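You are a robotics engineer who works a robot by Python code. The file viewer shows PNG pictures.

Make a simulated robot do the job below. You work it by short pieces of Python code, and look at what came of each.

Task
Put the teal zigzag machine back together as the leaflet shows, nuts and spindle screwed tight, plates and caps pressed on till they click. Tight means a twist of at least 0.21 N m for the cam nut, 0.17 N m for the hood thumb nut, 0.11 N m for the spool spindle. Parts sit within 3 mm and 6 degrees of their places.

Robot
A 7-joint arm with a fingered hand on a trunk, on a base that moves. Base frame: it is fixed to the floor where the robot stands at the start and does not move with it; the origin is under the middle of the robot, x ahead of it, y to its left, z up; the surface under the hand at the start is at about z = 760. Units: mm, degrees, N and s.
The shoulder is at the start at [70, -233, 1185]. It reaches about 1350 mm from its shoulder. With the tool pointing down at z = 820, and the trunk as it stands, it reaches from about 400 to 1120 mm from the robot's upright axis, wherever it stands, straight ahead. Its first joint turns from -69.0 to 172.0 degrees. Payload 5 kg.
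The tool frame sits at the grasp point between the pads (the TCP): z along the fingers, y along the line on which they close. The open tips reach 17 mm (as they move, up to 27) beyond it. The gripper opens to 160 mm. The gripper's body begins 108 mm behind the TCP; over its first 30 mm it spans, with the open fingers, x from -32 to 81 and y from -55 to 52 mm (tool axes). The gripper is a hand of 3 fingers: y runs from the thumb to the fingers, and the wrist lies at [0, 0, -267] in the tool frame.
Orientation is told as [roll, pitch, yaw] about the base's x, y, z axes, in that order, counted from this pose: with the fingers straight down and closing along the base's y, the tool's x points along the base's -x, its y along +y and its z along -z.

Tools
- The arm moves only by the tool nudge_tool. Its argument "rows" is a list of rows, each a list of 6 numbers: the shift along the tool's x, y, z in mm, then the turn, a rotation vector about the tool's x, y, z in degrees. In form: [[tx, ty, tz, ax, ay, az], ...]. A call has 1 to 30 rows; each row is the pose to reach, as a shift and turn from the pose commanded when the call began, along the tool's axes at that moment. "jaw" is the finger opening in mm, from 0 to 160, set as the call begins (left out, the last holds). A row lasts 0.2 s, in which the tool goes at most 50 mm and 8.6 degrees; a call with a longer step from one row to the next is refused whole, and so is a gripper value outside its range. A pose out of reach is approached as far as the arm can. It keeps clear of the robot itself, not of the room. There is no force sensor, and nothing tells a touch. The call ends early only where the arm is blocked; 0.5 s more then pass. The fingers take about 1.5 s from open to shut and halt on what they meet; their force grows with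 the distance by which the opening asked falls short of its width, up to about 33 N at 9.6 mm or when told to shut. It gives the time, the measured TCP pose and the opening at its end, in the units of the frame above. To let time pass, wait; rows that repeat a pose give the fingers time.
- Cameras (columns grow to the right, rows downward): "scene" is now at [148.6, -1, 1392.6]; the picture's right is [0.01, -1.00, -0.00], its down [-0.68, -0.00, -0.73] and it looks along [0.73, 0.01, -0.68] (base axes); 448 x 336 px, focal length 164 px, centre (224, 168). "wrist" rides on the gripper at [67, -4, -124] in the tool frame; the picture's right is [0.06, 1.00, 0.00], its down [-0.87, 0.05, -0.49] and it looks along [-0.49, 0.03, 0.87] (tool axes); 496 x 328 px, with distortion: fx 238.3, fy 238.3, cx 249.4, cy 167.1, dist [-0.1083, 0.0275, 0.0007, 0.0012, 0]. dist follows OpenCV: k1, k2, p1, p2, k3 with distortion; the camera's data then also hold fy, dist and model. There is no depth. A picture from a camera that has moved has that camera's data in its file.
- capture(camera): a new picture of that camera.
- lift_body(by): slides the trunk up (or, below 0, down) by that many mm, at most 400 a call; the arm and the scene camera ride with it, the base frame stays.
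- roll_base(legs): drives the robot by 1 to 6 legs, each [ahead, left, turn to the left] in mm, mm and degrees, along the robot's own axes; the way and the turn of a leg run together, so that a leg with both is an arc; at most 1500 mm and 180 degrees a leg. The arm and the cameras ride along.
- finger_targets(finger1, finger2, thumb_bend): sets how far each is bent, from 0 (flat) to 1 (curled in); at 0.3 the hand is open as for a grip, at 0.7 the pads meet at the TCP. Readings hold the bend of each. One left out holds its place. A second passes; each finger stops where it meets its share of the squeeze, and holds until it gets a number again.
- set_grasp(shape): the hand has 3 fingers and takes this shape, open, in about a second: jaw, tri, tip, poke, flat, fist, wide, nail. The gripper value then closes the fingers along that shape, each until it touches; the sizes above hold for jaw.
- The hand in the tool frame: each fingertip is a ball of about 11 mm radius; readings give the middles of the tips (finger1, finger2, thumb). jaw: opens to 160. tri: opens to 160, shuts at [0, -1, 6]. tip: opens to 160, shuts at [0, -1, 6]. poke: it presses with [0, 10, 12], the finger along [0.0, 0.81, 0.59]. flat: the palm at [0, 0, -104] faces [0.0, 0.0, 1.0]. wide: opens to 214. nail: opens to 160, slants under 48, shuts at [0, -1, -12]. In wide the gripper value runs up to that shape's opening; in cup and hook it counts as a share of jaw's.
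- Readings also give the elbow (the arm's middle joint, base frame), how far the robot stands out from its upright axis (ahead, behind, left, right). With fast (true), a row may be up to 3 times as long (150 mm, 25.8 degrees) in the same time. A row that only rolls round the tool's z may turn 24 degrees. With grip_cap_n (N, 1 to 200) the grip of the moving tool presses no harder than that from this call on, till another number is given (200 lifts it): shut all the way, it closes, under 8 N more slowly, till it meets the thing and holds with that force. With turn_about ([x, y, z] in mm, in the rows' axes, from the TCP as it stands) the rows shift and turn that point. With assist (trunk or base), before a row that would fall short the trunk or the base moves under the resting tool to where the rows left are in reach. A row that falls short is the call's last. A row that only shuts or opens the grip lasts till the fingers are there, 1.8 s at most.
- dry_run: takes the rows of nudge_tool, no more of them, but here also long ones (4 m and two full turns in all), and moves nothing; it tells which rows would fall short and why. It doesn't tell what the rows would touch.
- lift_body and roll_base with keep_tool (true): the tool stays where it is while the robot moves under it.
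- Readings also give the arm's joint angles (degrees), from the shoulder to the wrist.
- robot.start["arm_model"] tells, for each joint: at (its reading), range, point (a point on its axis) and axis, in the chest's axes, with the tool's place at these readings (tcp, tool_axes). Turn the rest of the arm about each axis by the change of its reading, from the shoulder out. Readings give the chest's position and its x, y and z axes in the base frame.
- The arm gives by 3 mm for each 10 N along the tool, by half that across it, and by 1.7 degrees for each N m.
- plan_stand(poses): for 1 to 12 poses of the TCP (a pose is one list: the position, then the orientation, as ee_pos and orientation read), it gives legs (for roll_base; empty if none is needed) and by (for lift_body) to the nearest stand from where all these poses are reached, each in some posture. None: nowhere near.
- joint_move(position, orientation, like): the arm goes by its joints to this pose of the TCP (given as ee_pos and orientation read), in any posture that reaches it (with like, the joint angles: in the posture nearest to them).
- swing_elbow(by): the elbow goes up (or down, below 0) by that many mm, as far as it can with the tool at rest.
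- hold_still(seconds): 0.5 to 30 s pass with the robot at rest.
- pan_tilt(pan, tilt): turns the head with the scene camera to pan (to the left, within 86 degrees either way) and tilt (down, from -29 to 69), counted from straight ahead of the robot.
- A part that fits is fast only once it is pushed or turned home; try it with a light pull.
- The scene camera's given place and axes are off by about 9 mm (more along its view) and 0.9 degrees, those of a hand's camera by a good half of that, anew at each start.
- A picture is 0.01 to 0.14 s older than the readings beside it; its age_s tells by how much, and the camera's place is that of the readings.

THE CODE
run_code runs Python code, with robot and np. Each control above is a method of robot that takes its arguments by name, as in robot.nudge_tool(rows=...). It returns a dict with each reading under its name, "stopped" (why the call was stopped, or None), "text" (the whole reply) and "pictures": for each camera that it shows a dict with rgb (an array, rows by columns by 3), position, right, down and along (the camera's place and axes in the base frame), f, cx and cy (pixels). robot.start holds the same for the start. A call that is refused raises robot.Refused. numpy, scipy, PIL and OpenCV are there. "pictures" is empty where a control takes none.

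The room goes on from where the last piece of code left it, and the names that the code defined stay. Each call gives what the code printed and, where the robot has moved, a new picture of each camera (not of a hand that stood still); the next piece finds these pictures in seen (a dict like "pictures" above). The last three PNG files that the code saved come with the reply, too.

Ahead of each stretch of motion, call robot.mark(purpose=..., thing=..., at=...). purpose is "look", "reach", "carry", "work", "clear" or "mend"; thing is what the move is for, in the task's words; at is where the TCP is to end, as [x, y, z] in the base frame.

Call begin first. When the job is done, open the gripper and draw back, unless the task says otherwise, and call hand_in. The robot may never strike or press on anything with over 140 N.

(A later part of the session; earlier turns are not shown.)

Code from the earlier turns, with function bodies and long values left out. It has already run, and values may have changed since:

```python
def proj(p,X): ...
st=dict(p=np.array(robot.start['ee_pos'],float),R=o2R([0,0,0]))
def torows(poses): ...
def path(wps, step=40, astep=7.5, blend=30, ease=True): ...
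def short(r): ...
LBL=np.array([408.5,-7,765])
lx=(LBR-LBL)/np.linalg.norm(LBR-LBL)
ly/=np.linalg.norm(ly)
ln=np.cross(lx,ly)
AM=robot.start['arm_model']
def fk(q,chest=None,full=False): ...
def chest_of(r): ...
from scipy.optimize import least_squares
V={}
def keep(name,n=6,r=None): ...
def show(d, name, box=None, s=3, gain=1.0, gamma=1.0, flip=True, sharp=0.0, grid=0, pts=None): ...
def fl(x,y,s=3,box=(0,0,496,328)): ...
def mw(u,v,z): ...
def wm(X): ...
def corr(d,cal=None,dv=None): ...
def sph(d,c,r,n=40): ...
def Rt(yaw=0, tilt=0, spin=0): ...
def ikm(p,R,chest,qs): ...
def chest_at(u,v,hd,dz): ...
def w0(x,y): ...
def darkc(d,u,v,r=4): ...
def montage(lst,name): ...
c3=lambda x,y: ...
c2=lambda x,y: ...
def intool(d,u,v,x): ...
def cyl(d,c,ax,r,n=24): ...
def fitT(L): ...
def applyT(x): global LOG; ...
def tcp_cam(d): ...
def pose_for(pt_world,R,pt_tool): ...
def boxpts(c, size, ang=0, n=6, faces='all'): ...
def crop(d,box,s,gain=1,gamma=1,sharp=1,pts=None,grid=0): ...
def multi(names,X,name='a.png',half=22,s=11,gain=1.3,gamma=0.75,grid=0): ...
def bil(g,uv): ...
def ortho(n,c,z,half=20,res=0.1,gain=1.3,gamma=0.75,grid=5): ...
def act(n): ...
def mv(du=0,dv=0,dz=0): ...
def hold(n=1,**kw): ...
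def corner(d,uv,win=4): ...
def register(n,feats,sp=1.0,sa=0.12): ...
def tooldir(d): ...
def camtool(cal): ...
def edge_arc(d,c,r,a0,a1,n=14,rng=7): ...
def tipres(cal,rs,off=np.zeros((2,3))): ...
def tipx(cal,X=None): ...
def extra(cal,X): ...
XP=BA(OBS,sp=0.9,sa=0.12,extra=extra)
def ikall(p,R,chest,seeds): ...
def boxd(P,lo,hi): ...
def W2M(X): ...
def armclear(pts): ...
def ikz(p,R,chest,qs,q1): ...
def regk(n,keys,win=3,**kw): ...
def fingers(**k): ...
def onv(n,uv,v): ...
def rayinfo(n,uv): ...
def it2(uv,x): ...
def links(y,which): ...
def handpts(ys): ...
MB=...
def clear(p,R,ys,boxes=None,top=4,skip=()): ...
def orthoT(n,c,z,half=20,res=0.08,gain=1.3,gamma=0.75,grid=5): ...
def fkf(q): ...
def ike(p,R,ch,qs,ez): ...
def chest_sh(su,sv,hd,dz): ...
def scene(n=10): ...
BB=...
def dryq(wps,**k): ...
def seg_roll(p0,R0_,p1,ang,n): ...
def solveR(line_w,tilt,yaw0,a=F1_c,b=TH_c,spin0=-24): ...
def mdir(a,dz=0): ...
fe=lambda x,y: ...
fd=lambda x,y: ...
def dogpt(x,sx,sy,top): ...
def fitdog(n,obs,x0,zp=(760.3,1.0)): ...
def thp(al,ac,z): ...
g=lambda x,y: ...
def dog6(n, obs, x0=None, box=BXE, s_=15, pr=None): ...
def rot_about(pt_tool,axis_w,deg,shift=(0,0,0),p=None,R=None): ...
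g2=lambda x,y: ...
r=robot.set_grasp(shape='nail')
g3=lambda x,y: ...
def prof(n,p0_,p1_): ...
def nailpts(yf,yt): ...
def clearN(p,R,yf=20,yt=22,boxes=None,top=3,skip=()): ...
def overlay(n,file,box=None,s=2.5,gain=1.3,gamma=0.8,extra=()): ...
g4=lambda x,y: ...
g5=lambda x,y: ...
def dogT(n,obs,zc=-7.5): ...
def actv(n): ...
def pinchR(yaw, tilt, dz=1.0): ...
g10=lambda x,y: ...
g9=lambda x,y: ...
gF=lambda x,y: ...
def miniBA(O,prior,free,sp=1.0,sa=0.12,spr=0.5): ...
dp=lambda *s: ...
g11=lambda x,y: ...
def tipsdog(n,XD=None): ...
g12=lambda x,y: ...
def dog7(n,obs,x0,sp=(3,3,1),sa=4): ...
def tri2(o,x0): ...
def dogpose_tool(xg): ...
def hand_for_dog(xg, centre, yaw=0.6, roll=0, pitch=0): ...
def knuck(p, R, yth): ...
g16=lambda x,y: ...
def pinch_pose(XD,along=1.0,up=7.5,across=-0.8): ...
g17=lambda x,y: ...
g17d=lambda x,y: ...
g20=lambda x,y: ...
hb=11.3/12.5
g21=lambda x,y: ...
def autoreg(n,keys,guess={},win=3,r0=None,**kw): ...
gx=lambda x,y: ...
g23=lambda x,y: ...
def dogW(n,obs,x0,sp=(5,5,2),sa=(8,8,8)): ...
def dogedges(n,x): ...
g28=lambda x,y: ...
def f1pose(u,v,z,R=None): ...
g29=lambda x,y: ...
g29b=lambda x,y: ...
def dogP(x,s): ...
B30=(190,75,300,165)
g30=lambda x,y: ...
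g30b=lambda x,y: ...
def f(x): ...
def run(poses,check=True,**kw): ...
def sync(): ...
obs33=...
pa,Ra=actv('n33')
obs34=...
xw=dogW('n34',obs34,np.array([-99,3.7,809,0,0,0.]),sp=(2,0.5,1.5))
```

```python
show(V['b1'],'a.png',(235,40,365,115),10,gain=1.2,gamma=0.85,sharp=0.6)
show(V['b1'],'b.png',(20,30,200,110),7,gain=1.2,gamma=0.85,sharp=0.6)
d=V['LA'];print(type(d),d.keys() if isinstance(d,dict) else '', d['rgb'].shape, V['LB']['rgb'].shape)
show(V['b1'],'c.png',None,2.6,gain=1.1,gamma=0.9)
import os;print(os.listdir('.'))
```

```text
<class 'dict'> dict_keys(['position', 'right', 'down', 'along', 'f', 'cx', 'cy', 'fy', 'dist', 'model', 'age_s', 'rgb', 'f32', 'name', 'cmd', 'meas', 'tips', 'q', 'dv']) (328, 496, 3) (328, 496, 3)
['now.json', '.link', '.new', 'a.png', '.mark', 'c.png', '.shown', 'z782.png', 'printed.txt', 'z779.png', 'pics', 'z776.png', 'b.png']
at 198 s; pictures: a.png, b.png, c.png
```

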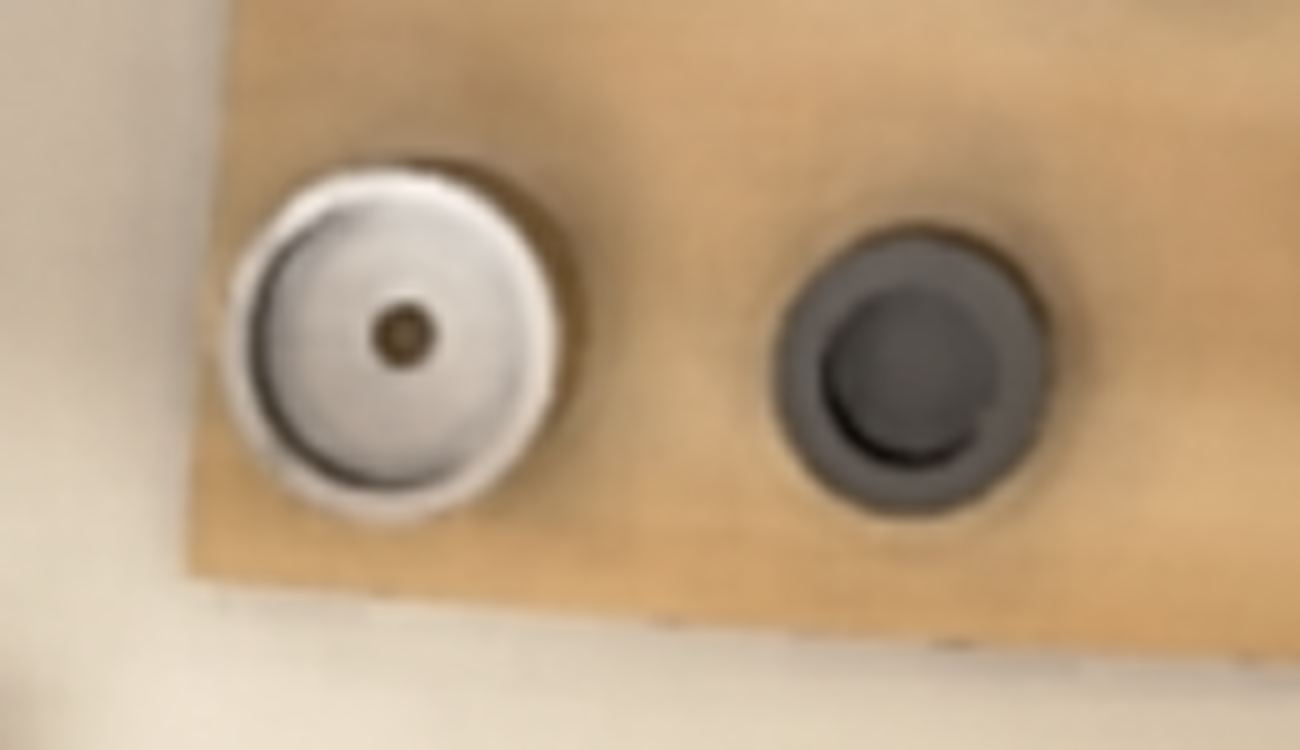

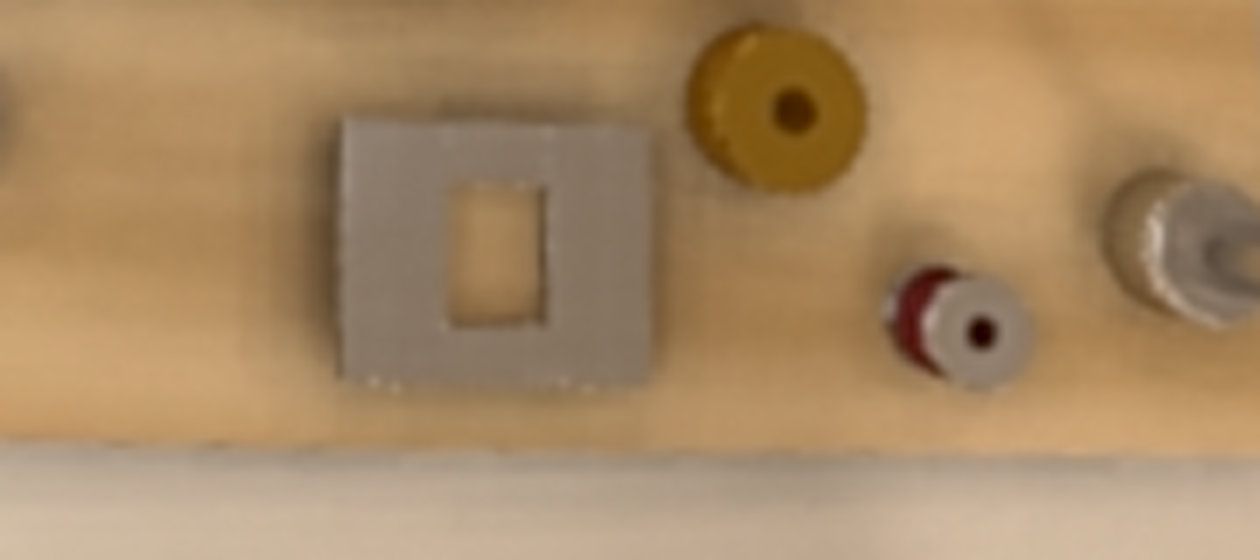

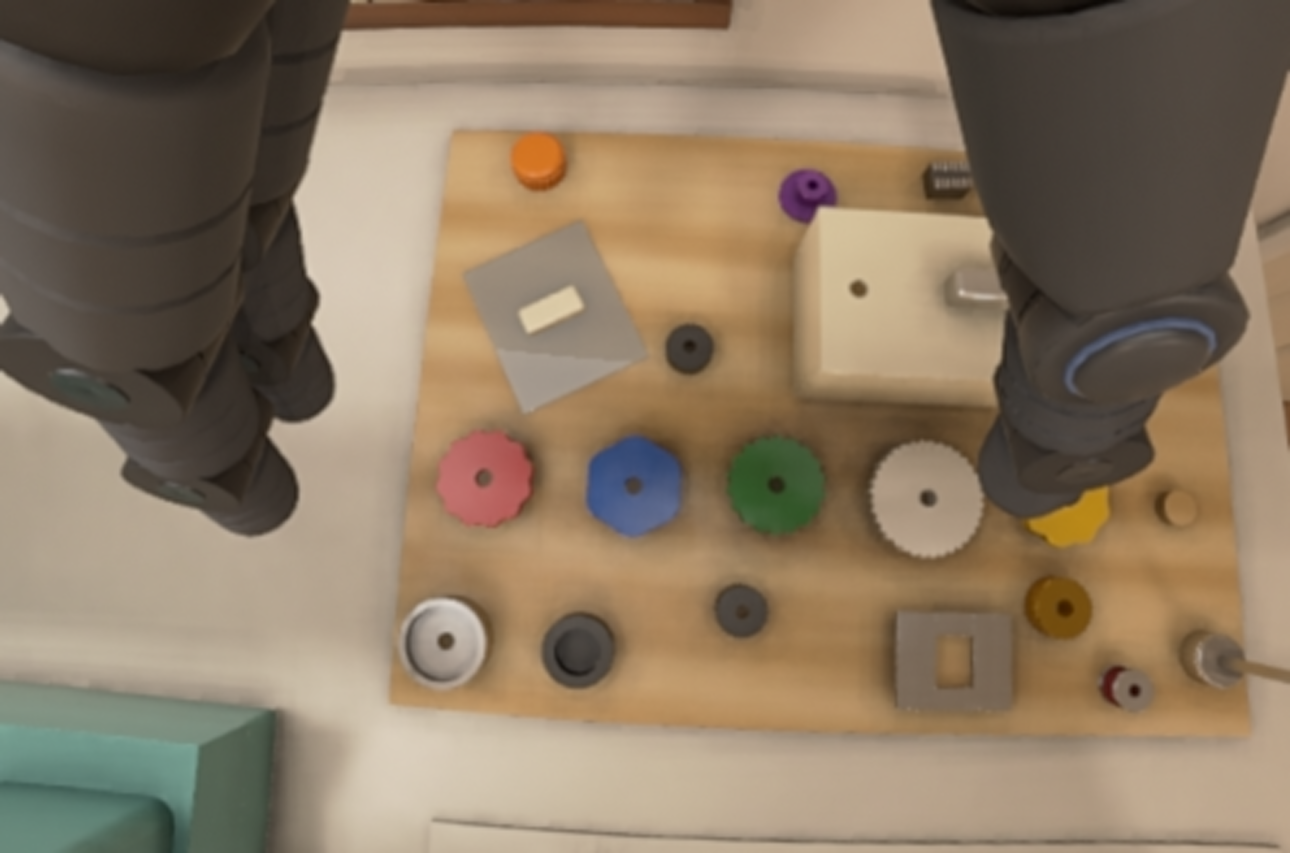

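```python
print(wm(LBL),wm(LBL+300*ly),wm(LBL+420*lx+300*ly))
PIN=np.array([-98.8,-54.7])
def grip3(D,r=(9.7,11.3)):
    # tip positions for a round part of diameter D, centre at yc
    yf=np.sqrt((D/2+r[0])**2-15**2);yt=D/2+r[1];yc=(yt-yf-1)/2
    return yc,yc+yf,yc-yt
MB['dogin']=((-106.5,-7,808),(-90.8,14,821))
for D in(43,35):
  yc,yf,yt=grip3(D);print(D,yc,yf,yt)
  for tilt in(10,13,16,19):
    for yaw,spin in((0,0),(-15,15),(-25,25),(15,-15),(-20,0),(20,0)):
        R=Rt(yaw,tilt,spin)
        for z in np.arange(822,842,0.5):
            p,_=pose_for(mw(*PIN,z),R,(0,yc,5.5));cl=clear(p,R,(yf,yf,yt),top=20,skip=('head','arm'))
            if cl[0][0]>0.3: break
        hs=[(R@(np.array(t)-[0,yc,5.5]))[2].round(1) for t in((15,yf,5.5),(-15,yf,5.5),(0,yt,5.5))]
        print(' ',tilt,yaw,spin,'z',z,hs,'rim',z+max(hs)+2,cl[0][1:],[c for c in clear(p,R,(yf+4,yf+4,yt-4),top=20) if c[1] in('head','arm')])
```

```text
[ 279.89 -178.61  765.  ] [ 281.84  -18.71 1018.83] [ 701.81  -23.83 1018.83]
43 2.2211842617864015 29.578815738213596 -30.578815738213596
  10 0 0 z 831.0 [np.float64(-2.6), np.float64(2.6), np.float64(0.0)] rim 835.6 ('ledR', 'th0') [(1.8, 'arm', 'palm'), (14.3, 'head', 'palm')]
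  10 -15 15 z 829.5 [np.float64(-3.7), np.float64(1.3), np.float64(1.5)] rim 833.0 ('ledL', 'f10') [(1.2, 'arm', 'palm'), (13.5, 'head', 'palm')]
  10 -25 25 z 830.0 [np.float64(-4.4), np.float64(0.4), np.float64(2.4)] rim 834.4 ('ledL', 'f10') [(-0.0, 'arm', 'palm'), (12.2, 'head', 'palm')]
  10 15 -15 z 832.5 [np.float64(-1.3), np.float64(3.7), np.float64(-1.5)] rim 838.2 ('ledR', 'th0') [(0.9, 'arm', 'palm'), (13.0, 'head', 'f22')]
  10 -20 0 z 831.5 [np.float64(-2.6), np.float64(2.6), np.float64(0.0)] rim 836.1 ('ledL', 'f10') [(-0.4, 'head', 'f22'), (6.1, 'arm', 'palm')]
  10 20 0 z 830.0 [np.float64(-2.6), np.float64(2.6), np.float64(0.0)] rim 834.6 ('ledR', 'th0') [(-10.0, 'arm', 'palm'), (3.9, 'head', 'palm')]
  13 0 0 z 831.0 [np.float64(-3.4), np.float64(3.4), np.float64(0.0)] rim 836.4 ('ledR', 'th0') [(8.1, 'arm', 'palm'), (16.6, 'head', 'f21')]
  13 -15 15 z 830.5 [np.float64(-4.9), np.float64(1.7), np.float64(1.9)] rim 834.4 ('ledL', 'f10') [(7.4, 'arm', 'palm'), (18.9, 'head', 'f21')]
  13 -25 25 z 831.5 [np.float64(-5.7), np.float64(0.5), np.float64(3.1)] rim 836.6 ('ledL', 'f10') [(5.8, 'arm', 'palm'), (17.8, 'head', 'palm')]
  13 15 -15 z 833.0 [np.float64(-1.7), np.float64(4.9), np.float64(-1.9)] rim 839.9 ('ledR', 'th0') [(6.9, 'arm', 'palm'), (13.7, 'head', 'f21')]
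  13 -20 0 z 832.0 [np.float64(-3.4), np.float64(3.4), np.float64(0.0)] rim 837.4 ('ledL', 'f10') [(3.7, 'head', 'f22'), (12.1, 'arm', 'palm')]
  13 20 0 z 830.0 [np.float64(-3.4), np.float64(3.4), np.float64(0.0)] rim 835.4 ('ledF', 'f10') [(-8.3, 'arm', 'palm'), (9.5, 'head', 'palm')]
  16 0 0 z 831.0 [np.float64(-4.1), np.float64(4.1), np.float64(0.0)] rim 837.1 ('ledR', 'th0') [(14.5, 'arm', 'palm'), (18.0, 'head', 'f21')]
  16 -15 15 z 831.5 [np.float64(-5.9), np.float64(2.0), np.float64(2.3)] rim 835.8 ('ledL', 'f10') [(13.6, 'arm', 'palm'), (20.3, 'head', 'f21')]
  16 -25 25 z 832.5 [np.float64(-6.9), np.float64(0.6), np.float64(3.8)] rim 838.3 ('ledL', 'f10') [(11.7, 'arm', 'palm'), (21.4, 'head', 'f21')]
  16 15 -15 z 833.5 [np.float64(-2.0), np.float64(5.9), np.float64(-2.3)] rim 841.4 ('ledR', 'th0') [(12.9, 'arm', 'palm'), (14.3, 'head', 'f21')]
  16 -20 0 z 833.0 [np.float64(-4.1), np.float64(4.1), np.float64(0.0)] rim 839.1 ('ledL', 'f10') [(4.2, 'head', 'f21'), (18.1, 'arm', 'palm')]
  16 20 0 z 830.5 [np.float64(-4.1), np.float64(4.1), np.float64(0.0)] rim 836.6 ('ledF', 'f10') [(-3.2, 'arm', 'th2'), (15.4, 'head', 'th1')]
  19 0 0 z 831.0 [np.float64(-4.9), np.float64(4.9), np.float64(0.0)] rim 837.9 ('ledR', 'th0') [(19.2, 'head', 'f21'), (20.5, 'arm', 'th2')]
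  19 -15 15 z 833.0 [np.float64(-7.0), np.float64(2.4), np.float64(2.8)] rim 837.8 ('ledL', 'f10') [(18.7, 'arm', 'th2'), (21.2, 'head', 'f21')]
  19 -25 25 z 834.0 [np.float64(-8.2), np.float64(0.7), np.float64(4.5)] rim 840.5 ('ledL', 'f10') [(17.6, 'arm', 'th2'), (22.6, 'head', 'f21')]
  19 15 -15 z 833.5 [np.float64(-2.4), np.float64(7.0), np.float64(-2.8)] rim 842.5 ('ledR', 'th0') [(15.3, 'head', 'f21'), (18.8, 'arm', 'palm')]
  19 -20 0 z 833.5 [np.float64(-4.9), np.float64(4.9), np.float64(0.0)] rim 840.4 ('ledL', 'f10') [(5.1, 'head', 'f21'), (24.2, 'arm', 'palm')]
  19 20 0 z 831.0 [np.float64(-4.9), np.float64(4.9), np.float64(0.0)] rim 837.9 ('ledF', 'f10') [(0.2, 'arm', 'th2'), (17.1, 'head', 'th1')]
35 2.554957029609806 25.245042970390195 -26.245042970390195
  10 0 0 z 828.5 [np.float64(-2.6), np.float64(2.6), np.float64(0.0)] rim 833.1 ('ledR', 'th0') [(1.8, 'arm', 'palm'), (14.0, 'head', 'f22')]
  10 -15 15 z 827.0 [np.float64(-3.5), np.float64(1.5), np.float64(1.3)] rim 830.5 ('ledR', 'th0') [(1.2, 'arm', 'palm'), (13.5, 'head', 'palm')]
  10 -25 25 z 826.0 [np.float64(-4.0), np.float64(0.7), np.float64(2.1)] rim 830.1 ('ledR', 'th0') [(-0.0, 'arm', 'palm'), (12.2, 'head', 'palm')]
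  10 15 -15 z 830.0 [np.float64(-1.5), np.float64(3.5), np.float64(-1.3)] rim 835.5 ('ledR', 'th0') [(0.9, 'arm', 'palm'), (11.7, 'head', 'f21')]
  10 -20 0 z 827.0 [np.float64(-2.6), np.float64(2.6), np.float64(0.0)] rim 831.6 ('ledL', 'f10') [(-0.8, 'head', 'f22'), (6.2, 'arm', 'palm')]
  10 20 0 z 827.0 [np.float64(-2.6), np.float64(2.6), np.float64(0.0)] rim 831.6 ('ledF', 'f10') [(-10.0, 'arm', 'palm'), (4.0, 'head', 'palm')]
  13 0 0 z 828.5 [np.float64(-3.4), np.float64(3.4), np.float64(0.0)] rim 833.9 ('ledR', 'th0') [(8.1, 'arm', 'palm'), (15.6, 'head', 'f21')]
  13 -15 15 z 826.5 [np.float64(-4.6), np.float64(1.9), np.float64(1.7)] rim 830.4 ('ledR', 'th0') [(7.4, 'arm', 'palm'), (18.6, 'head', 'f21')]
  13 -25 25 z 827.0 [np.float64(-5.2), np.float64(0.9), np.float64(2.7)] rim 831.7 ('ledL', 'f10') [(5.8, 'arm', 'palm'), (17.8, 'head', 'palm')]
  13 15 -15 z 830.0 [np.float64(-1.9), np.float64(4.6), np.float64(-1.7)] rim 836.6 ('ledR', 'th0') [(6.9, 'arm', 'palm'), (12.7, 'head', 'f21')]
  13 -20 0 z 828.0 [np.float64(-3.4), np.float64(3.4), np.float64(0.0)] rim 833.4 ('ledL', 'f10') [(2.7, 'head', 'f21'), (12.2, 'arm', 'palm')]
  13 20 0 z 827.0 [np.float64(-3.4), np.float64(3.4), np.float64(0.0)] rim 832.4 ('ledF', 'f10') [(-8.4, 'arm', 'palm'), (9.7, 'head', 'palm')]
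  16 0 0 z 828.5 [np.float64(-4.1), np.float64(4.1), np.float64(0.0)] rim 834.6 ('ledR', 'th0') [(14.5, 'arm', 'palm'), (17.0, 'head', 'f21')]
  16 -15 15 z 827.5 [np.float64(-5.6), np.float64(2.4), np.float64(2.1)] rim 831.9 ('ledL', 'f10') [(13.6, 'arm', 'palm'), (20.0, 'head', 'f21')]
  16 -25 25 z 828.5 [np.float64(-6.4), np.float64(1.1), np.float64(3.4)] rim 833.9 ('ledL', 'f10') [(11.7, 'arm', 'palm'), (21.2, 'head', 'f21')]
  16 15 -15 z 830.5 [np.float64(-2.4), np.float64(5.6), np.float64(-2.1)] rim 838.1 ('ledR', 'th0') [(12.9, 'arm', 'palm'), (13.9, 'head', 'f21')]
  16 -20 0 z 829.0 [np.float64(-4.1), np.float64(4.1), np.float64(0.0)] rim 835.1 ('ledL', 'f10') [(3.7, 'head', 'f21'), (18.2, 'arm', 'palm')]
  16 20 0 z 828.0 [np.float64(-4.1), np.float64(4.1), np.float64(0.0)] rim 834.1 ('ledF', 'f10') [(-2.5, 'arm', 'palm'), (15.6, 'head', 'palm')]
  19 0 0 z 828.5 [np.float64(-4.9), np.float64(4.9), np.float64(0.0)] rim 835.4 ('ledR', 'th0') [(18.6, 'head', 'f21'), (20.8, 'arm', 'palm')]
  19 -15 15 z 828.5 [np.float64(-6.6), np.float64(2.8), np.float64(2.4)] rim 833.3 ('ledL', 'f10') [(19.7, 'arm', 'th2'), (21.3, 'head', 'f21')]
  19 -25 25 z 830.0 [np.float64(-7.5), np.float64(1.3), np.float64(4.0)] rim 836.0 ('ledL', 'f10') [(17.6, 'arm', 'palm'), (22.3, 'head', 'f21')]
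  19 15 -15 z 831.0 [np.float64(-2.8), np.float64(6.6), np.float64(-2.4)] rim 839.6 ('ledR', 'th0') [(14.6, 'head', 'f21'), (18.8, 'arm', 'palm')]
  19 -20 0 z 829.5 [np.float64(-4.9), np.float64(4.9), np.float64(0.0)] rim 836.4 ('ledL', 'f10') [(5.0, 'head', 'f21'), (24.3, 'arm', 'palm')]
  19 20 0 z 828.5 [np.float64(-4.9), np.float64(4.9), np.float64(0.0)] rim 835.4 ('ledF', 'f10') [(1.5, 'arm', 'th2'), (17.4, 'head', 'th1')]
at 198 s; pictures: none, as the robot has not moved
```

```python
MB2=dict(MB);MB2.update(stud1=((-54,-2,950),(-46,6,1023)),stud2=((68,0,950),(76,8,1023)),post=((-5,-4,950),(9,10,1002)),sp=((138,-2,950),(150,10,985)),wheel=((192,-50,860),(225,50,960)),board=((253,80,700),(684,391,765)),frame=BB['frame'],wall=BB['wall'],shelf=((-900,197,1095),(55,440,1120)))
def leafd(P_):
    L=np.c_[(P_-LBL)@lx,(P_-LBL)@ly,(P_-LBL)@ln];return boxd(L,(0,0,-5),(420,300,0))
def chk(ps,ys,boxes=None,nail=False,skip=(),verbose=False):
    worst={}
    for i,(p,R) in enumerate(ps):
        P_,r_,nm=nailpts(ys[0],ys[2]) if nail else handpts(ys);Wp=p+P_@R.T;m=W2M(Wp)
        D={k:boxd(m,lo,hi)-r_ for k,(lo,hi) in (boxes or MB2).items() if k not in skip};D['leaflet']=leafd(Wp)-r_
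        for k,d in D.items():
            j=d.argmin()
            if k not in worst or d[j]<worst[k][0]: worst[k]=(round(float(d[j]),1),k,str(nm[j]),i)
    print(len(ps),'rows',sorted(worst.values())[:7])
RW=Rt(-12,12,12)
HK=mw(283,114.5,784)
p0=st['p'].copy();R_=st['R']
w=[(p0+mv(0,-40,2),R_),(mw(-85,-85,885),Rt(12,42,-6)),(mw(60,-120,1010),Rt(0,14,0)),(mw(200,-60,1040),RW),(mw(255,95,1010),RW),(pose_for(HK+[0,0,85],RW,(0,2,5.5))[0],RW)]
ps=path(w,blend=50);chk(ps,(17,98,-39))
print(robot.dry_run(rows=torows(ps))['text'])
```

```text
23 rows [(2.5, 'ledNL', 'f10', 0), (2.7, 'bedNL', 'f10', 0), (6.0, 'bedNR', 'th0', 0), (6.0, 'foot', 'f10', 0), (6.4, 'bedR', 'th0', 0), (7.9, 'ledR', 'th0', 0), (8.4, 'ledL', 'f10', 0)]
would fall short: row 6, 7, 8, 9, 10, 11, 12, 13, 14, 15, 16, 17, 18, 19, 20, 21, 22, 23 (row 6: the arm would meet the robot's body; short by 3.0 mm and 1.0 degrees; another posture of the arm reaches the last pose; with assist the robot looks for a place from which the rows are in reach)
fingertips at the last pose, as now bent (base frame): [[675.0, 73.0, 865.0], [683.0, 160.0, 870.0], [703.0, 22.0, 871.0]]
at 198 s; pictures: scene, wrist
```

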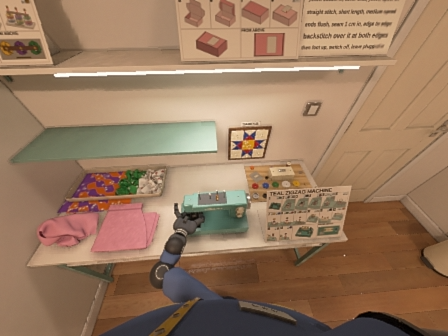

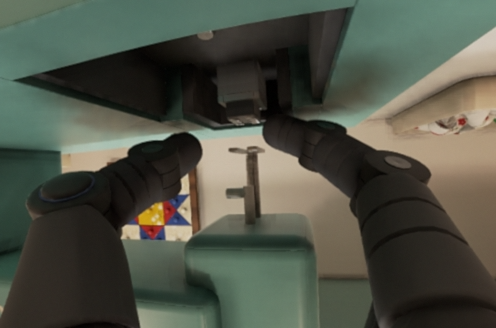

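```python
tail=[(mw(200,-50,1040),Rt(5,12,-3)),(mw(255,95,1010),RW),(pose_for(HK+[0,0,85],RW,(0,2,5.5))[0],RW)]
cands=[]
for y1,t1,s1 in((30,55,-20),(45,52,-25),(60,50,-25)):
  for y2,t2,s2 in((50,30,-30),(70,35,-40),(30,20,-20)):
    w=[(p0+mv(0,-40,2),R_),(mw(-80,-85,890),Rt(y1,t1,s1)),(mw(40,-110,1000),Rt(y2,t2,s2))]+tail
    ps=path(w,blend=50,step=45,astep=8)
    t=robot.dry_run(rows=torows(ps[:30]))['text'].split('\n')[0];print((y1,t1,s1),(y2,t2,s2),len(ps),t[:130]);cands.append(w)
```

```text
(30, 55, -20) (50, 30, -30) 21 every row is in reach
(30, 55, -20) (70, 35, -40) 23 every row is in reach
(30, 55, -20) (30, 20, -20) 22 would fall short: row 11, 12, 13, 14, 15, 16, 17, 18, 19 (row 11: joint 6 at its end (1 is at the shoulder); short by 5.0 mm and 1
(45, 52, -25) (50, 30, -30) 23 every row is in reach
(45, 52, -25) (70, 35, -40) 24 every row is in reach
(45, 52, -25) (30, 20, -20) 23 every row is in reach
(60, 50, -25) (50, 30, -30) 24 every row is in reach
(60, 50, -25) (70, 35, -40) 25 every row is in reach
(60, 50, -25) (30, 20, -20) 26 every row is in reach
at 198 s; pictures: scene, wrist
```

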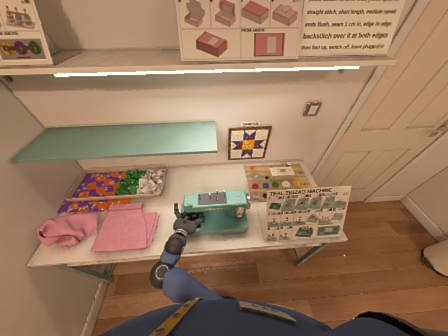

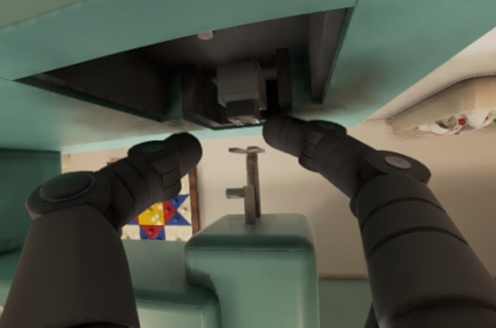

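```python
ps=path(cands[0],blend=50,step=45,astep=8);chk(ps,(17,98,-39),skip=('ledNL','bedNL','bedNR','foot','bedR','ledR','ledL','ledNR','bedL','dogin','socket'))
ps=[(p0+mv(0,-6,1),R_)]+ps
robot.mark(purpose='reach',thing='hook',at=[float(x) for x in pose_for(HK,RW,(0,2,5.5))[0]])
run(ps,grip_cap_n=30)
print(st['r']['joint angles'],st['r']['elbow'],armclear(fk(st['r']['joint angles'],chest_of(st['r']),True)[2]))
r=robot.set_grasp(shape='jaw');st['r']=r;print(short(r),r['fingertips'])
keep('h1',12);show(V['h1'],'a.png',None,2.5,gain=1.2,gamma=0.85)
```

```text
21 rows [(17.9, 'leaflet', 'cam', 19), (18.0, 'wheel', 'palm', 20), (18.2, 'needle', 'f10', 0), (21.6, 'arm', 'th0', 5), (23.5, 'head', 'th0', 0), (24.9, 'stud2', 'f20', 13), (26.8, 'clamp', 'f10', 0)]
t=206.3 pos=[691.4, 60.7, 875.0] ori=[-2.6, -11.7, 14.8] w=43.5 stop=None err [-1.24  0.31  0.53] [-0.07  0.02  0.23]
Traceback (most recent call last):
  File "code194", line 5, in <module>
    print(st['r']['joint angles'],st['r']['elbow'],armclear(fk(st['r']['joint angles'],chest_of(st['r']),True)[2]))
                                                            ~~^^^^^^^^^^^^^^^^^^^^^^^^^^^^^^^^^^^^^^^^^^^^^^^^
  File "code6", line 7, in fk
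    Ri=Rot.from_rotvec(AX[i]*np.radians(q[i]-q0[i])).as_matrix()
                                             ~~^^^
IndexError: index 3 is out of bounds for axis 0 with size 3
at 206 s; pictures: scene, wrist
```

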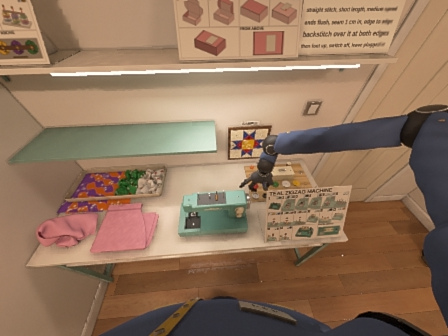

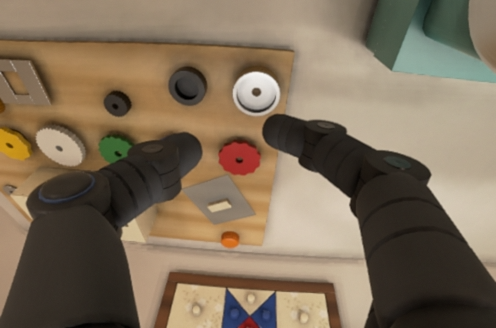

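```python
q0=np.array(AM['at'],float)
print(st['r']['joint angles'],st['r']['elbow'],armclear(fk(st['r']['joint angles'],chest_of(st['r']),True)[2]), fk(st['r']['joint angles'],chest_of(st['r']))[0])
chk([(st['p'],st['R'])],(91,91,-92))
r=robot.set_grasp(shape='jaw');st['r']=r;print(short(r),r['fingertips'])
keep('h1',12);BH=(155,35,305,130);show(V['h1'],'a.png',BH,9,gain=1.1,gamma=0.9,sharp=0.5)
show(V['h1'],'b.png',None,2.5,gain=1.2,gamma=0.85)
```

```text
[84.7, 37.9, -114.3, 106.2, -61.1, -23.3, 61.2] [560.2, -318.8, 1418.6] (143, 132) [690.35  62.11 878.63]
1 rows [(18.0, 'wheel', 'palm', 0), (30.0, 'leaflet', 'cam', 0), (31.5, 'arm', 'f12', 0), (31.5, 'col', 'f12', 0), (34.2, 'bedR', 'f10', 0), (88.4, 'sp', 'f12', 0), (91.1, 'table', 'f10', 0)]
t=207.2 pos=[691.4, 60.6, 874.7] ori=[-2.5, -11.8, 14.9] w=159.4 stop=None [[15.0, 89.2, 7.3], [-15.5, 90.2, 5.8], [0.9, -91.0, 4.9]]
at 207 s; pictures: scene, wrist, a.png, b.png
```

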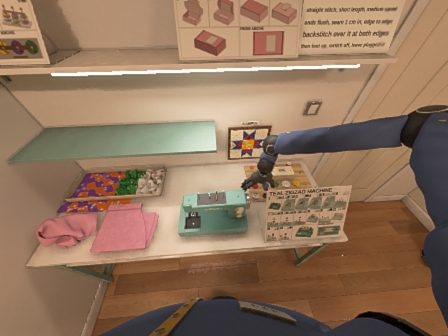

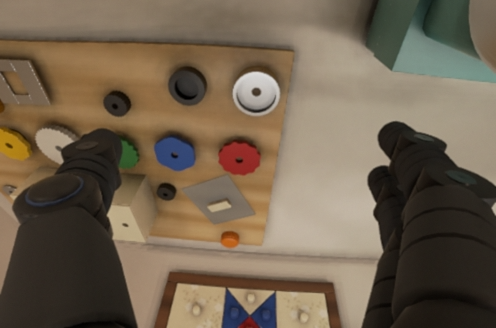

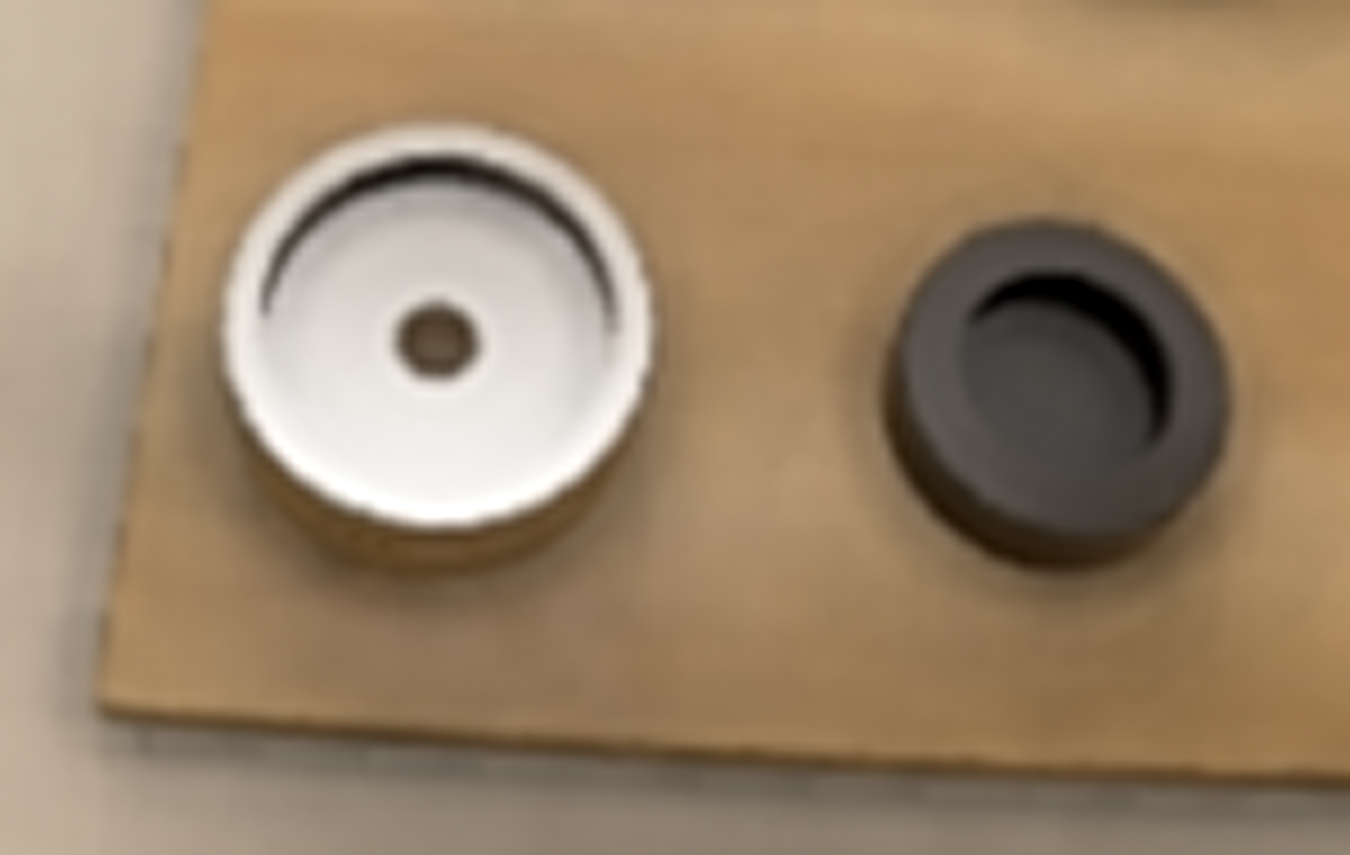

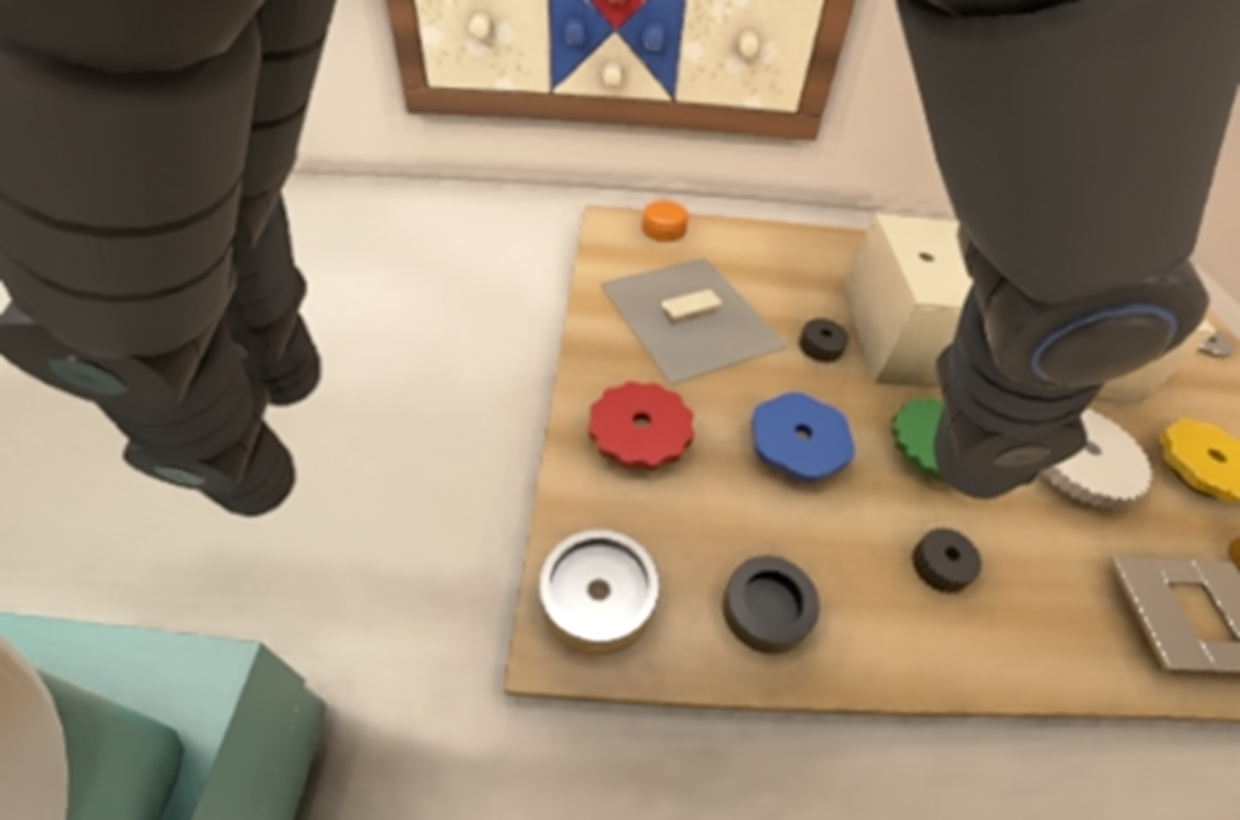

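```python
from scipy.ndimage import map_coordinates
def circ3(x,ang,N=None):
    ang=np.radians(np.asarray(ang,float));return np.array([mw(x[0]+x[3]*np.cos(a),x[1]+x[3]*np.sin(a),x[2]) for a in ang])
def edgepts(d,c,P3,C3,w=2.5,sign=0):
    # edge points near the projected curve P3, searched along the curve's normal; sign>0: brighter outside
    uv=proj(c,P3);cen=proj(c,C3)[0];t=np.gradient(uv,axis=0);n=np.c_[t[:,1],-t[:,0]];n/=np.linalg.norm(n,axis=1)[:,None];n*=np.sign(((uv-cen)*n).sum(1))[:,None]
    s=np.arange(-w-0.5,w+0.51,0.125);Q=uv[:,None,:]+n[:,None,:]*s[None,:,None]
    a=np.stack([map_coordinates(d['f32'][...,k],[Q[...,1],Q[...,0]],order=3,mode='nearest') for k in range(3)],-1)
    gr=a[:,8:]-a[:,:-8];ss=s[4:-4];m=np.linalg.norm(gr,axis=2)
    if sign: m=m*(np.sign(gr.sum(2))==sign)
    i=m.argmax(1);ok=(i>0)&(i<len(ss)-1);return uv+n*ss[i][:,None],n,np.where(ok,m.max(1),0)
def fitcirc(specs,x0,prior=(30,30,30,30),w=2.5,it=3,thr=8,pr=True):
    # specs: {view:(a0,a1,sign)} angles ccw from +u
    x=np.array(x0,float)
    for k in range(it):
        D=[]
        for n,(a0,a1,sg) in specs.items():
            ang=np.arange(a0,a1,5.);c=corr(V[n]);e,nn,m=edgepts(V[n],c,circ3(x,ang),mw(*x[:3]),w if k<it-1 else min(w,1.5),sg);ok=m>thr;D.append((c,ang[ok],e[ok],nn[ok]))
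        s=least_squares(lambda y:np.r_[np.concatenate([((proj(c,circ3(y,a))-e)*nn).sum(1)/0.3 for c,a,e,nn in D if len(a)]),(y-np.array(x0))/np.array(prior)],x,loss='soft_l1');x=s.x
    if pr: print('circle',x.round(2),'D=%.1f'%(2*x[3]),'n',[len(d[1]) for d in D],'rms px %.2f'%(0.3*np.sqrt(np.mean(s.fun[:-4]**2))))
    return x
def circpts(n,xs): return np.vstack([proj(corr(V[n]),circ3(x,np.arange(0,360,10))) for x in xs])
gH=lambda x,y:np.array(fl(x,y,9,BH))
register('h1',[(XP['bFL'],gH(98,703)),(XP['bBL'],gF(586,207)),(XP['red'],gF(641,418)),(XP['blue'],gF(803,432)),(XP['qBR'],gF(816,138)),(XP['nut1'],gF(952,554))])
hr=fitcirc({'h1':(0,360,-1),'b1':(0,360,-1)},[283,114.5,781,21.3])
hi=fitcirc({'h1':(20,160,1),'b1':(150,310,1)},[hr[0],hr[1],hr[2],18],prior=(.2,.2,.2,5),w=1.5)
hh=fitcirc({'h1':(0,360,1),'b1':(0,360,1)},[hr[0],hr[1],773,4.5],prior=(.5,.5,5,2),w=2)
hb_=fitcirc({'h1':(225,315,0)},[hr[0],hr[1],766,hr[3]],prior=(.1,.1,5,.05),w=2)
cr=fitcirc({'h1':(-20,170,1),'b1':(130,370,1)},[353,112,777,17.3])
ci=fitcirc({'h1':(-10,130,1),'b1':(170,290,1)},[cr[0],cr[1],cr[2],11],prior=(.2,.2,.2,5),w=1.5)
cb=fitcirc({'h1':(195,300,1)},[cr[0],cr[1],765,cr[3]],prior=(.1,.1,5,.05),w=2)
show(V['h1'],'a.png',BH,9,gain=1.1,gamma=0.9,sharp=0.5,pts=circpts('h1',[hr,hi,hh,hb_,cr,ci,cb]))
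```

```text
h1 dv [-0.75 -0.    1.03  0.02  0.06  0.16] res [ 0.1 -0.2  0.6  0.3 -0.3  0.  -0.2  0.8  0.4 -0.9 -0.1 -0.1]
circle [282.91 114.68 783.23  20.7 ] D=41.4 n [72, 72] rms px 0.15
circle [282.99 114.57 783.15  17.47] D=34.9 n [28, 32] rms px 0.09
circle [282.96 114.62 776.92   4.02] D=8.0 n [72, 72] rms px 0.08
circle [282.85 114.68 766.23  20.7 ] D=41.4 n [18] rms px 0.37
circle [350.98 112.42 775.77  16.18] D=32.4 n [24, 37] rms px 0.59
circle [350.9  112.5  775.74  11.43] D=22.9 n [8, 7] rms px 0.87
circle [350.92 112.47 766.25  16.17] D=32.3 n [14] rms px 0.69
at 207 s; pictures: a.png
```

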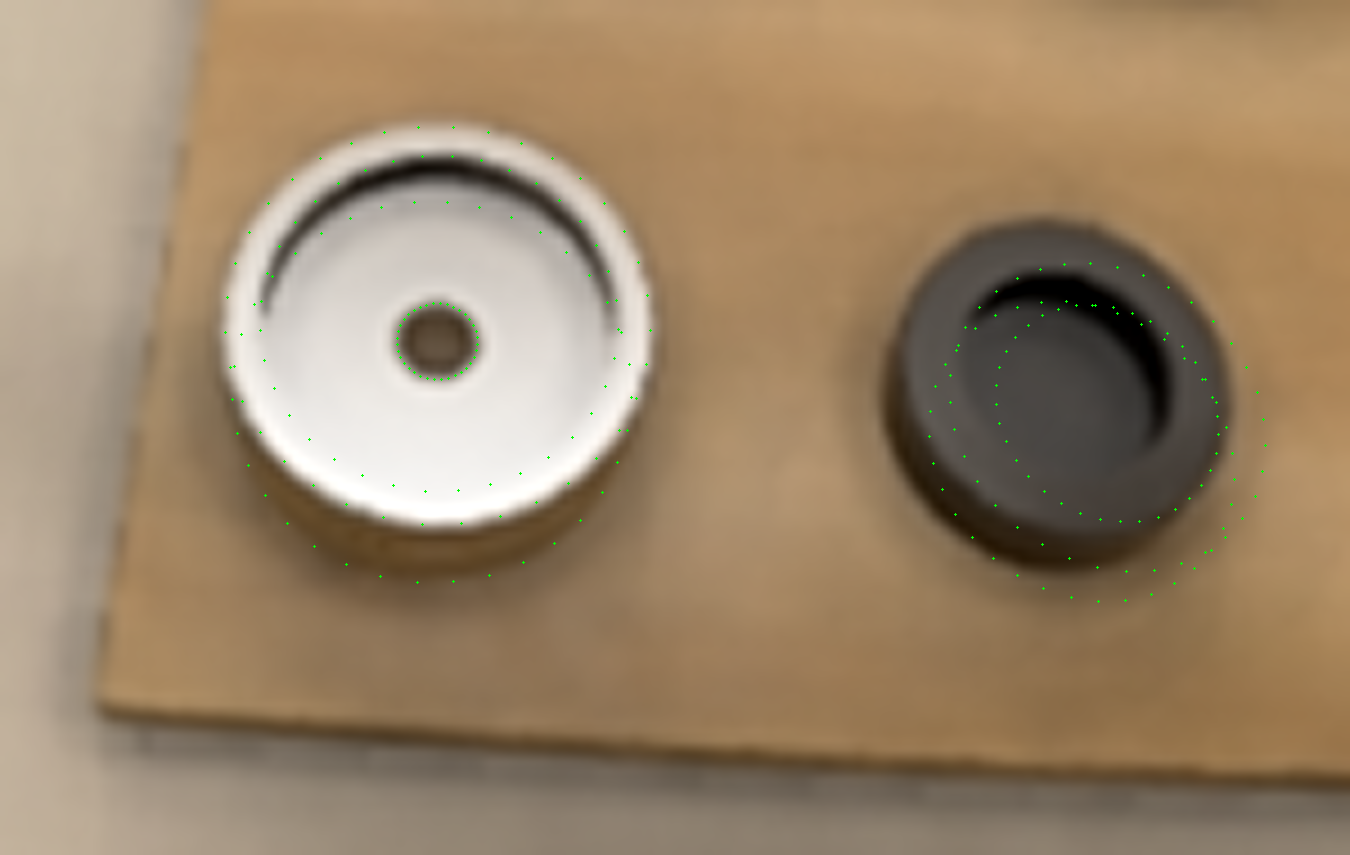

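```python
cr=fitcirc({'h1':(-20,170,1),'b1':(130,370,1)},[347,115,776,17],w=4)
ci=fitcirc({'h1':(-10,130,1),'b1':(170,290,1)},[cr[0],cr[1],cr[2],11],prior=(.2,.2,.2,5),w=1.5)
cb=fitcirc({'h1':(195,300,1)},[cr[0],cr[1],765,cr[3]],prior=(.1,.1,5,.05),w=2)
RW=Rt(0,13,0);HT=np.array([0,1.2,-1.2])
pgH,_=pose_for(mw(hr[0],hr[1],778.2),RW,HT)
pa,Ra=actv('h1');off=st['p']-pa;print(off)
r=robot.set_grasp(shape='nail');st['r']=r
ps=path([(pgH+off+[0,0,26],RW)],step=11);chk(ps,(45,45,-45),nail=True)
run(ps,jaw=50);print(st['r']['fingertips'])
keep('h2',12);BH2=(150,50,350,220);show(V['h2'],'a.png',BH2,6,gain=1.1,gamma=0.9,sharp=0.5,pts=circpts('h2',[hr,hh]))
```

```text
circle [346.03 114.84 778.84  17.09] D=34.2 n [38, 48] rms px 0.14
circle [345.98 114.72 778.88  11.08] D=22.2 n [28, 24] rms px 0.11
circle [346.04 114.83 769.76  17.08] D=34.2 n [21] rms px 0.08
[ 0.61 -0.29  0.38]
8 rows [(8.0, 'wheel', 'palm', 6), (9.5, 'bedR', 'f11', 7), (28.3, 'arm', 'f12', 0), (28.3, 'col', 'f12', 0), (33.0, 'leaflet', 'cam', 0), (38.4, 'board', 'th0', 7), (41.8, 'table', 'f10', 7)]
t=210.1 pos=[696.0, 60.6, 803.3] ori=[0.0, -12.9, 14.2] w=57.1 stop=None err [ 1.38 -0.52 -0.12] [-0.02  0.1  -0.1 ]
[[14.3, 35.3, -8.9], [-15.2, 36.1, -8.9], [0.1, -40.8, -4.4]]
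at 210 s; pictures: scene, wrist, a.png
```

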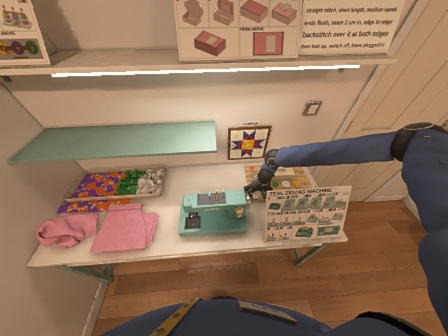

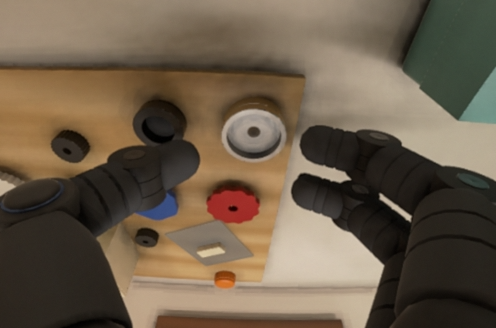

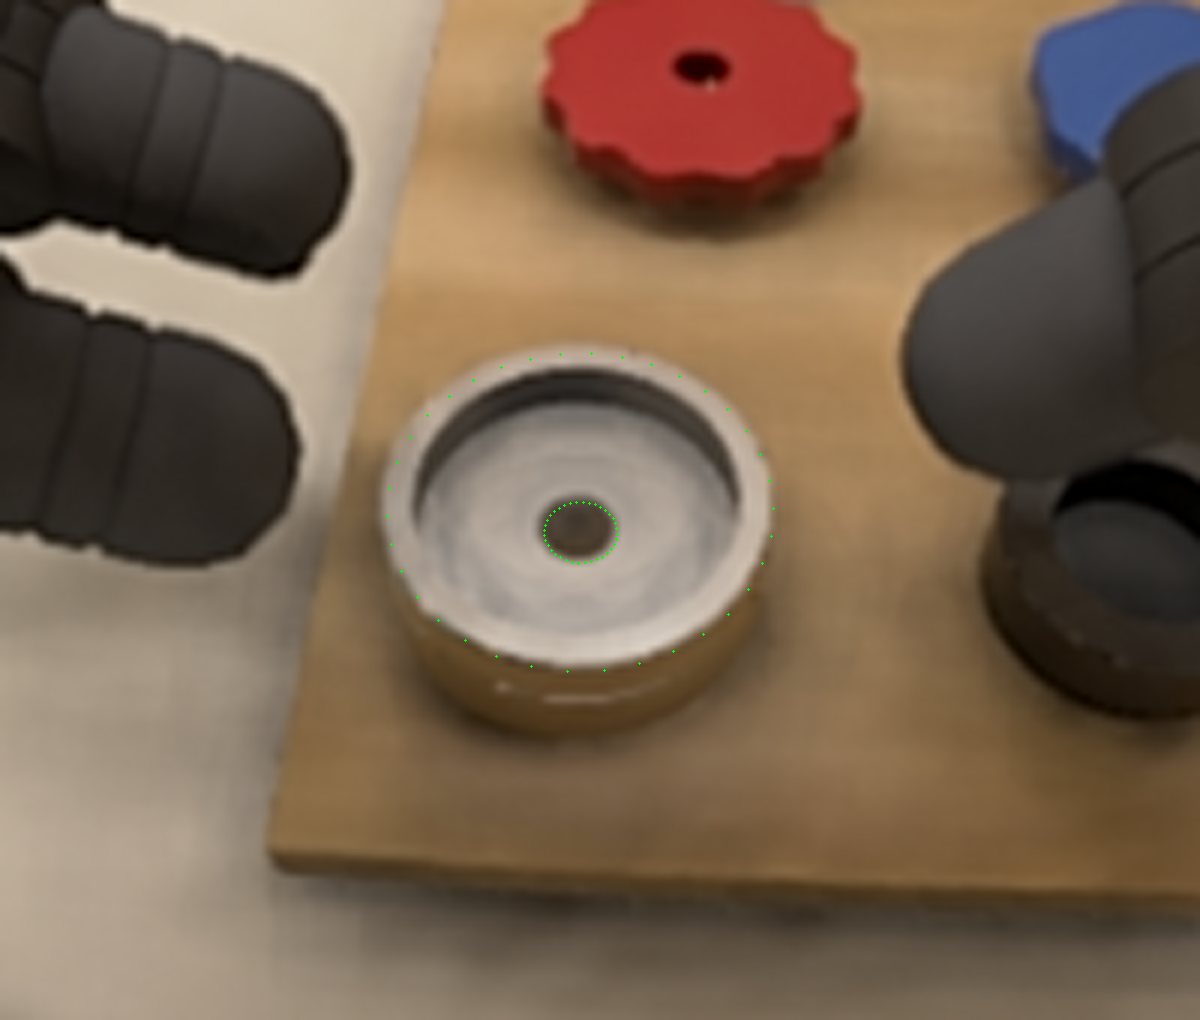

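```python
gH2=lambda x,y:np.array(fl(x,y,6,BH2))
def regcirc(n,items,pts=(),sp=1.0,sa=0.12,it=3,w=3):
    # register a view on known circles [(x,(a0,a1,sign))] and points [(X,uv)]
    d=V[n];dv=d.get('dv',np.zeros(6))
    for k in range(it):
        c=corr(d,None,dv);D=[]
        for x,(a0,a1,sg) in items:
            ang=np.arange(a0,a1,6.);P3=circ3(x,ang);e,nn,m=edgepts(d,c,P3,mw(*x[:3]),w if k==0 else 1.5,sg);ok=m>8;D.append((P3[ok],e[ok],nn[ok]))
        def f(y):
            c=corr(d,None,y);r=[((proj(c,P3)-e)*nn).sum(1)/0.8 for P3,e,nn in D if len(P3)]+[(proj(c,X)[0]-uv)/0.4 for X,uv in pts]
            return np.r_[np.concatenate(r),y[:3]/sp,y[3:]/sa]
        s=least_squares(f,dv,loss='soft_l1');dv=s.x
    d['dv']=dv;print(n,'dv',dv,'n',[len(x[0]) for x in D],'rms',np.sqrt(np.mean(s.fun[:-6]**2)).round(2))
regcirc('h2',[(hr,(0,360,-1)),(hh,(0,360,1))],[(XP['bFL'],gH2(268,845)),(XP['red'],gH2(701,67))])
hr=fitcirc({'h1':(0,360,-1),'b1':(0,360,-1),'h2':(0,360,-1)},hr)
hh=fitcirc({'h1':(0,360,1),'b1':(0,360,1),'h2':(0,360,1)},hh,prior=(.5,.5,5,2),w=1.5)
hb_=fitcirc({'h2':(215,325,0)},[hr[0],hr[1],767,hr[3]],prior=(.1,.1,5,.05),w=2)
hf=fitcirc({'h2':(40,140,-1)},[hr[0],hr[1],777.5,17.5],prior=(.1,.1,5,.05),w=2)
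cb=fitcirc({'h2':(180,290,1)},[cr[0],cr[1],769,cr[3]],prior=(.1,.1,5,.05),w=2)
pa,Ra=actv('h2');off=st['p']-pa;print(off)
chk([(pgH,RW)],(36,36,-37),nail=True)
show(V['h2'],'a.png',(125,85,305,175),7,gain=1.6,gamma=0.7,sharp=0.5,pts=circpts('h2',[hr,hb_,cr,cb]))
show(V['h2'],'b.png',(330,0,496,130),6,gain=1.6,gamma=0.7,pts=[proj(corr(V['h2']),mw(*p))[0] for p in((196,80,822),(196,80,765),(192,47,822))])
```

```text
h2 dv [-0.05 -0.49 -0.87 -0.03 -0.01  0.05] n [60, 60] rms 0.44
circle [282.93 114.67 783.38  20.71] D=41.4 n [72, 72, 72] rms px 0.17
circle [282.95 114.59 776.81   4.1 ] D=8.2 n [72, 72, 72] rms px 0.13
circle [281.97 114.66 765.24  20.71] D=41.4 n [15] rms px 0.57
circle [283.   114.67 776.71  17.5 ] D=35.0 n [20] rms px 0.10
circle [346.05 114.83 769.32  17.07] D=34.1 n [22] rms px 0.14
[ 0.61  1.56 -0.39]
1 rows [(0.2, 'bedR', 'f12', 0), (7.9, 'wheel', 'palm', 0), (11.0, 'board', 'f10', 0), (15.4, 'table', 'f10', 0), (30.0, 'col', 'f12', 0), (30.5, 'leaflet', 'wrist', 0), (40.8, 'arm', 'palm', 0)]
at 210 s; pictures: a.png, b.png
```

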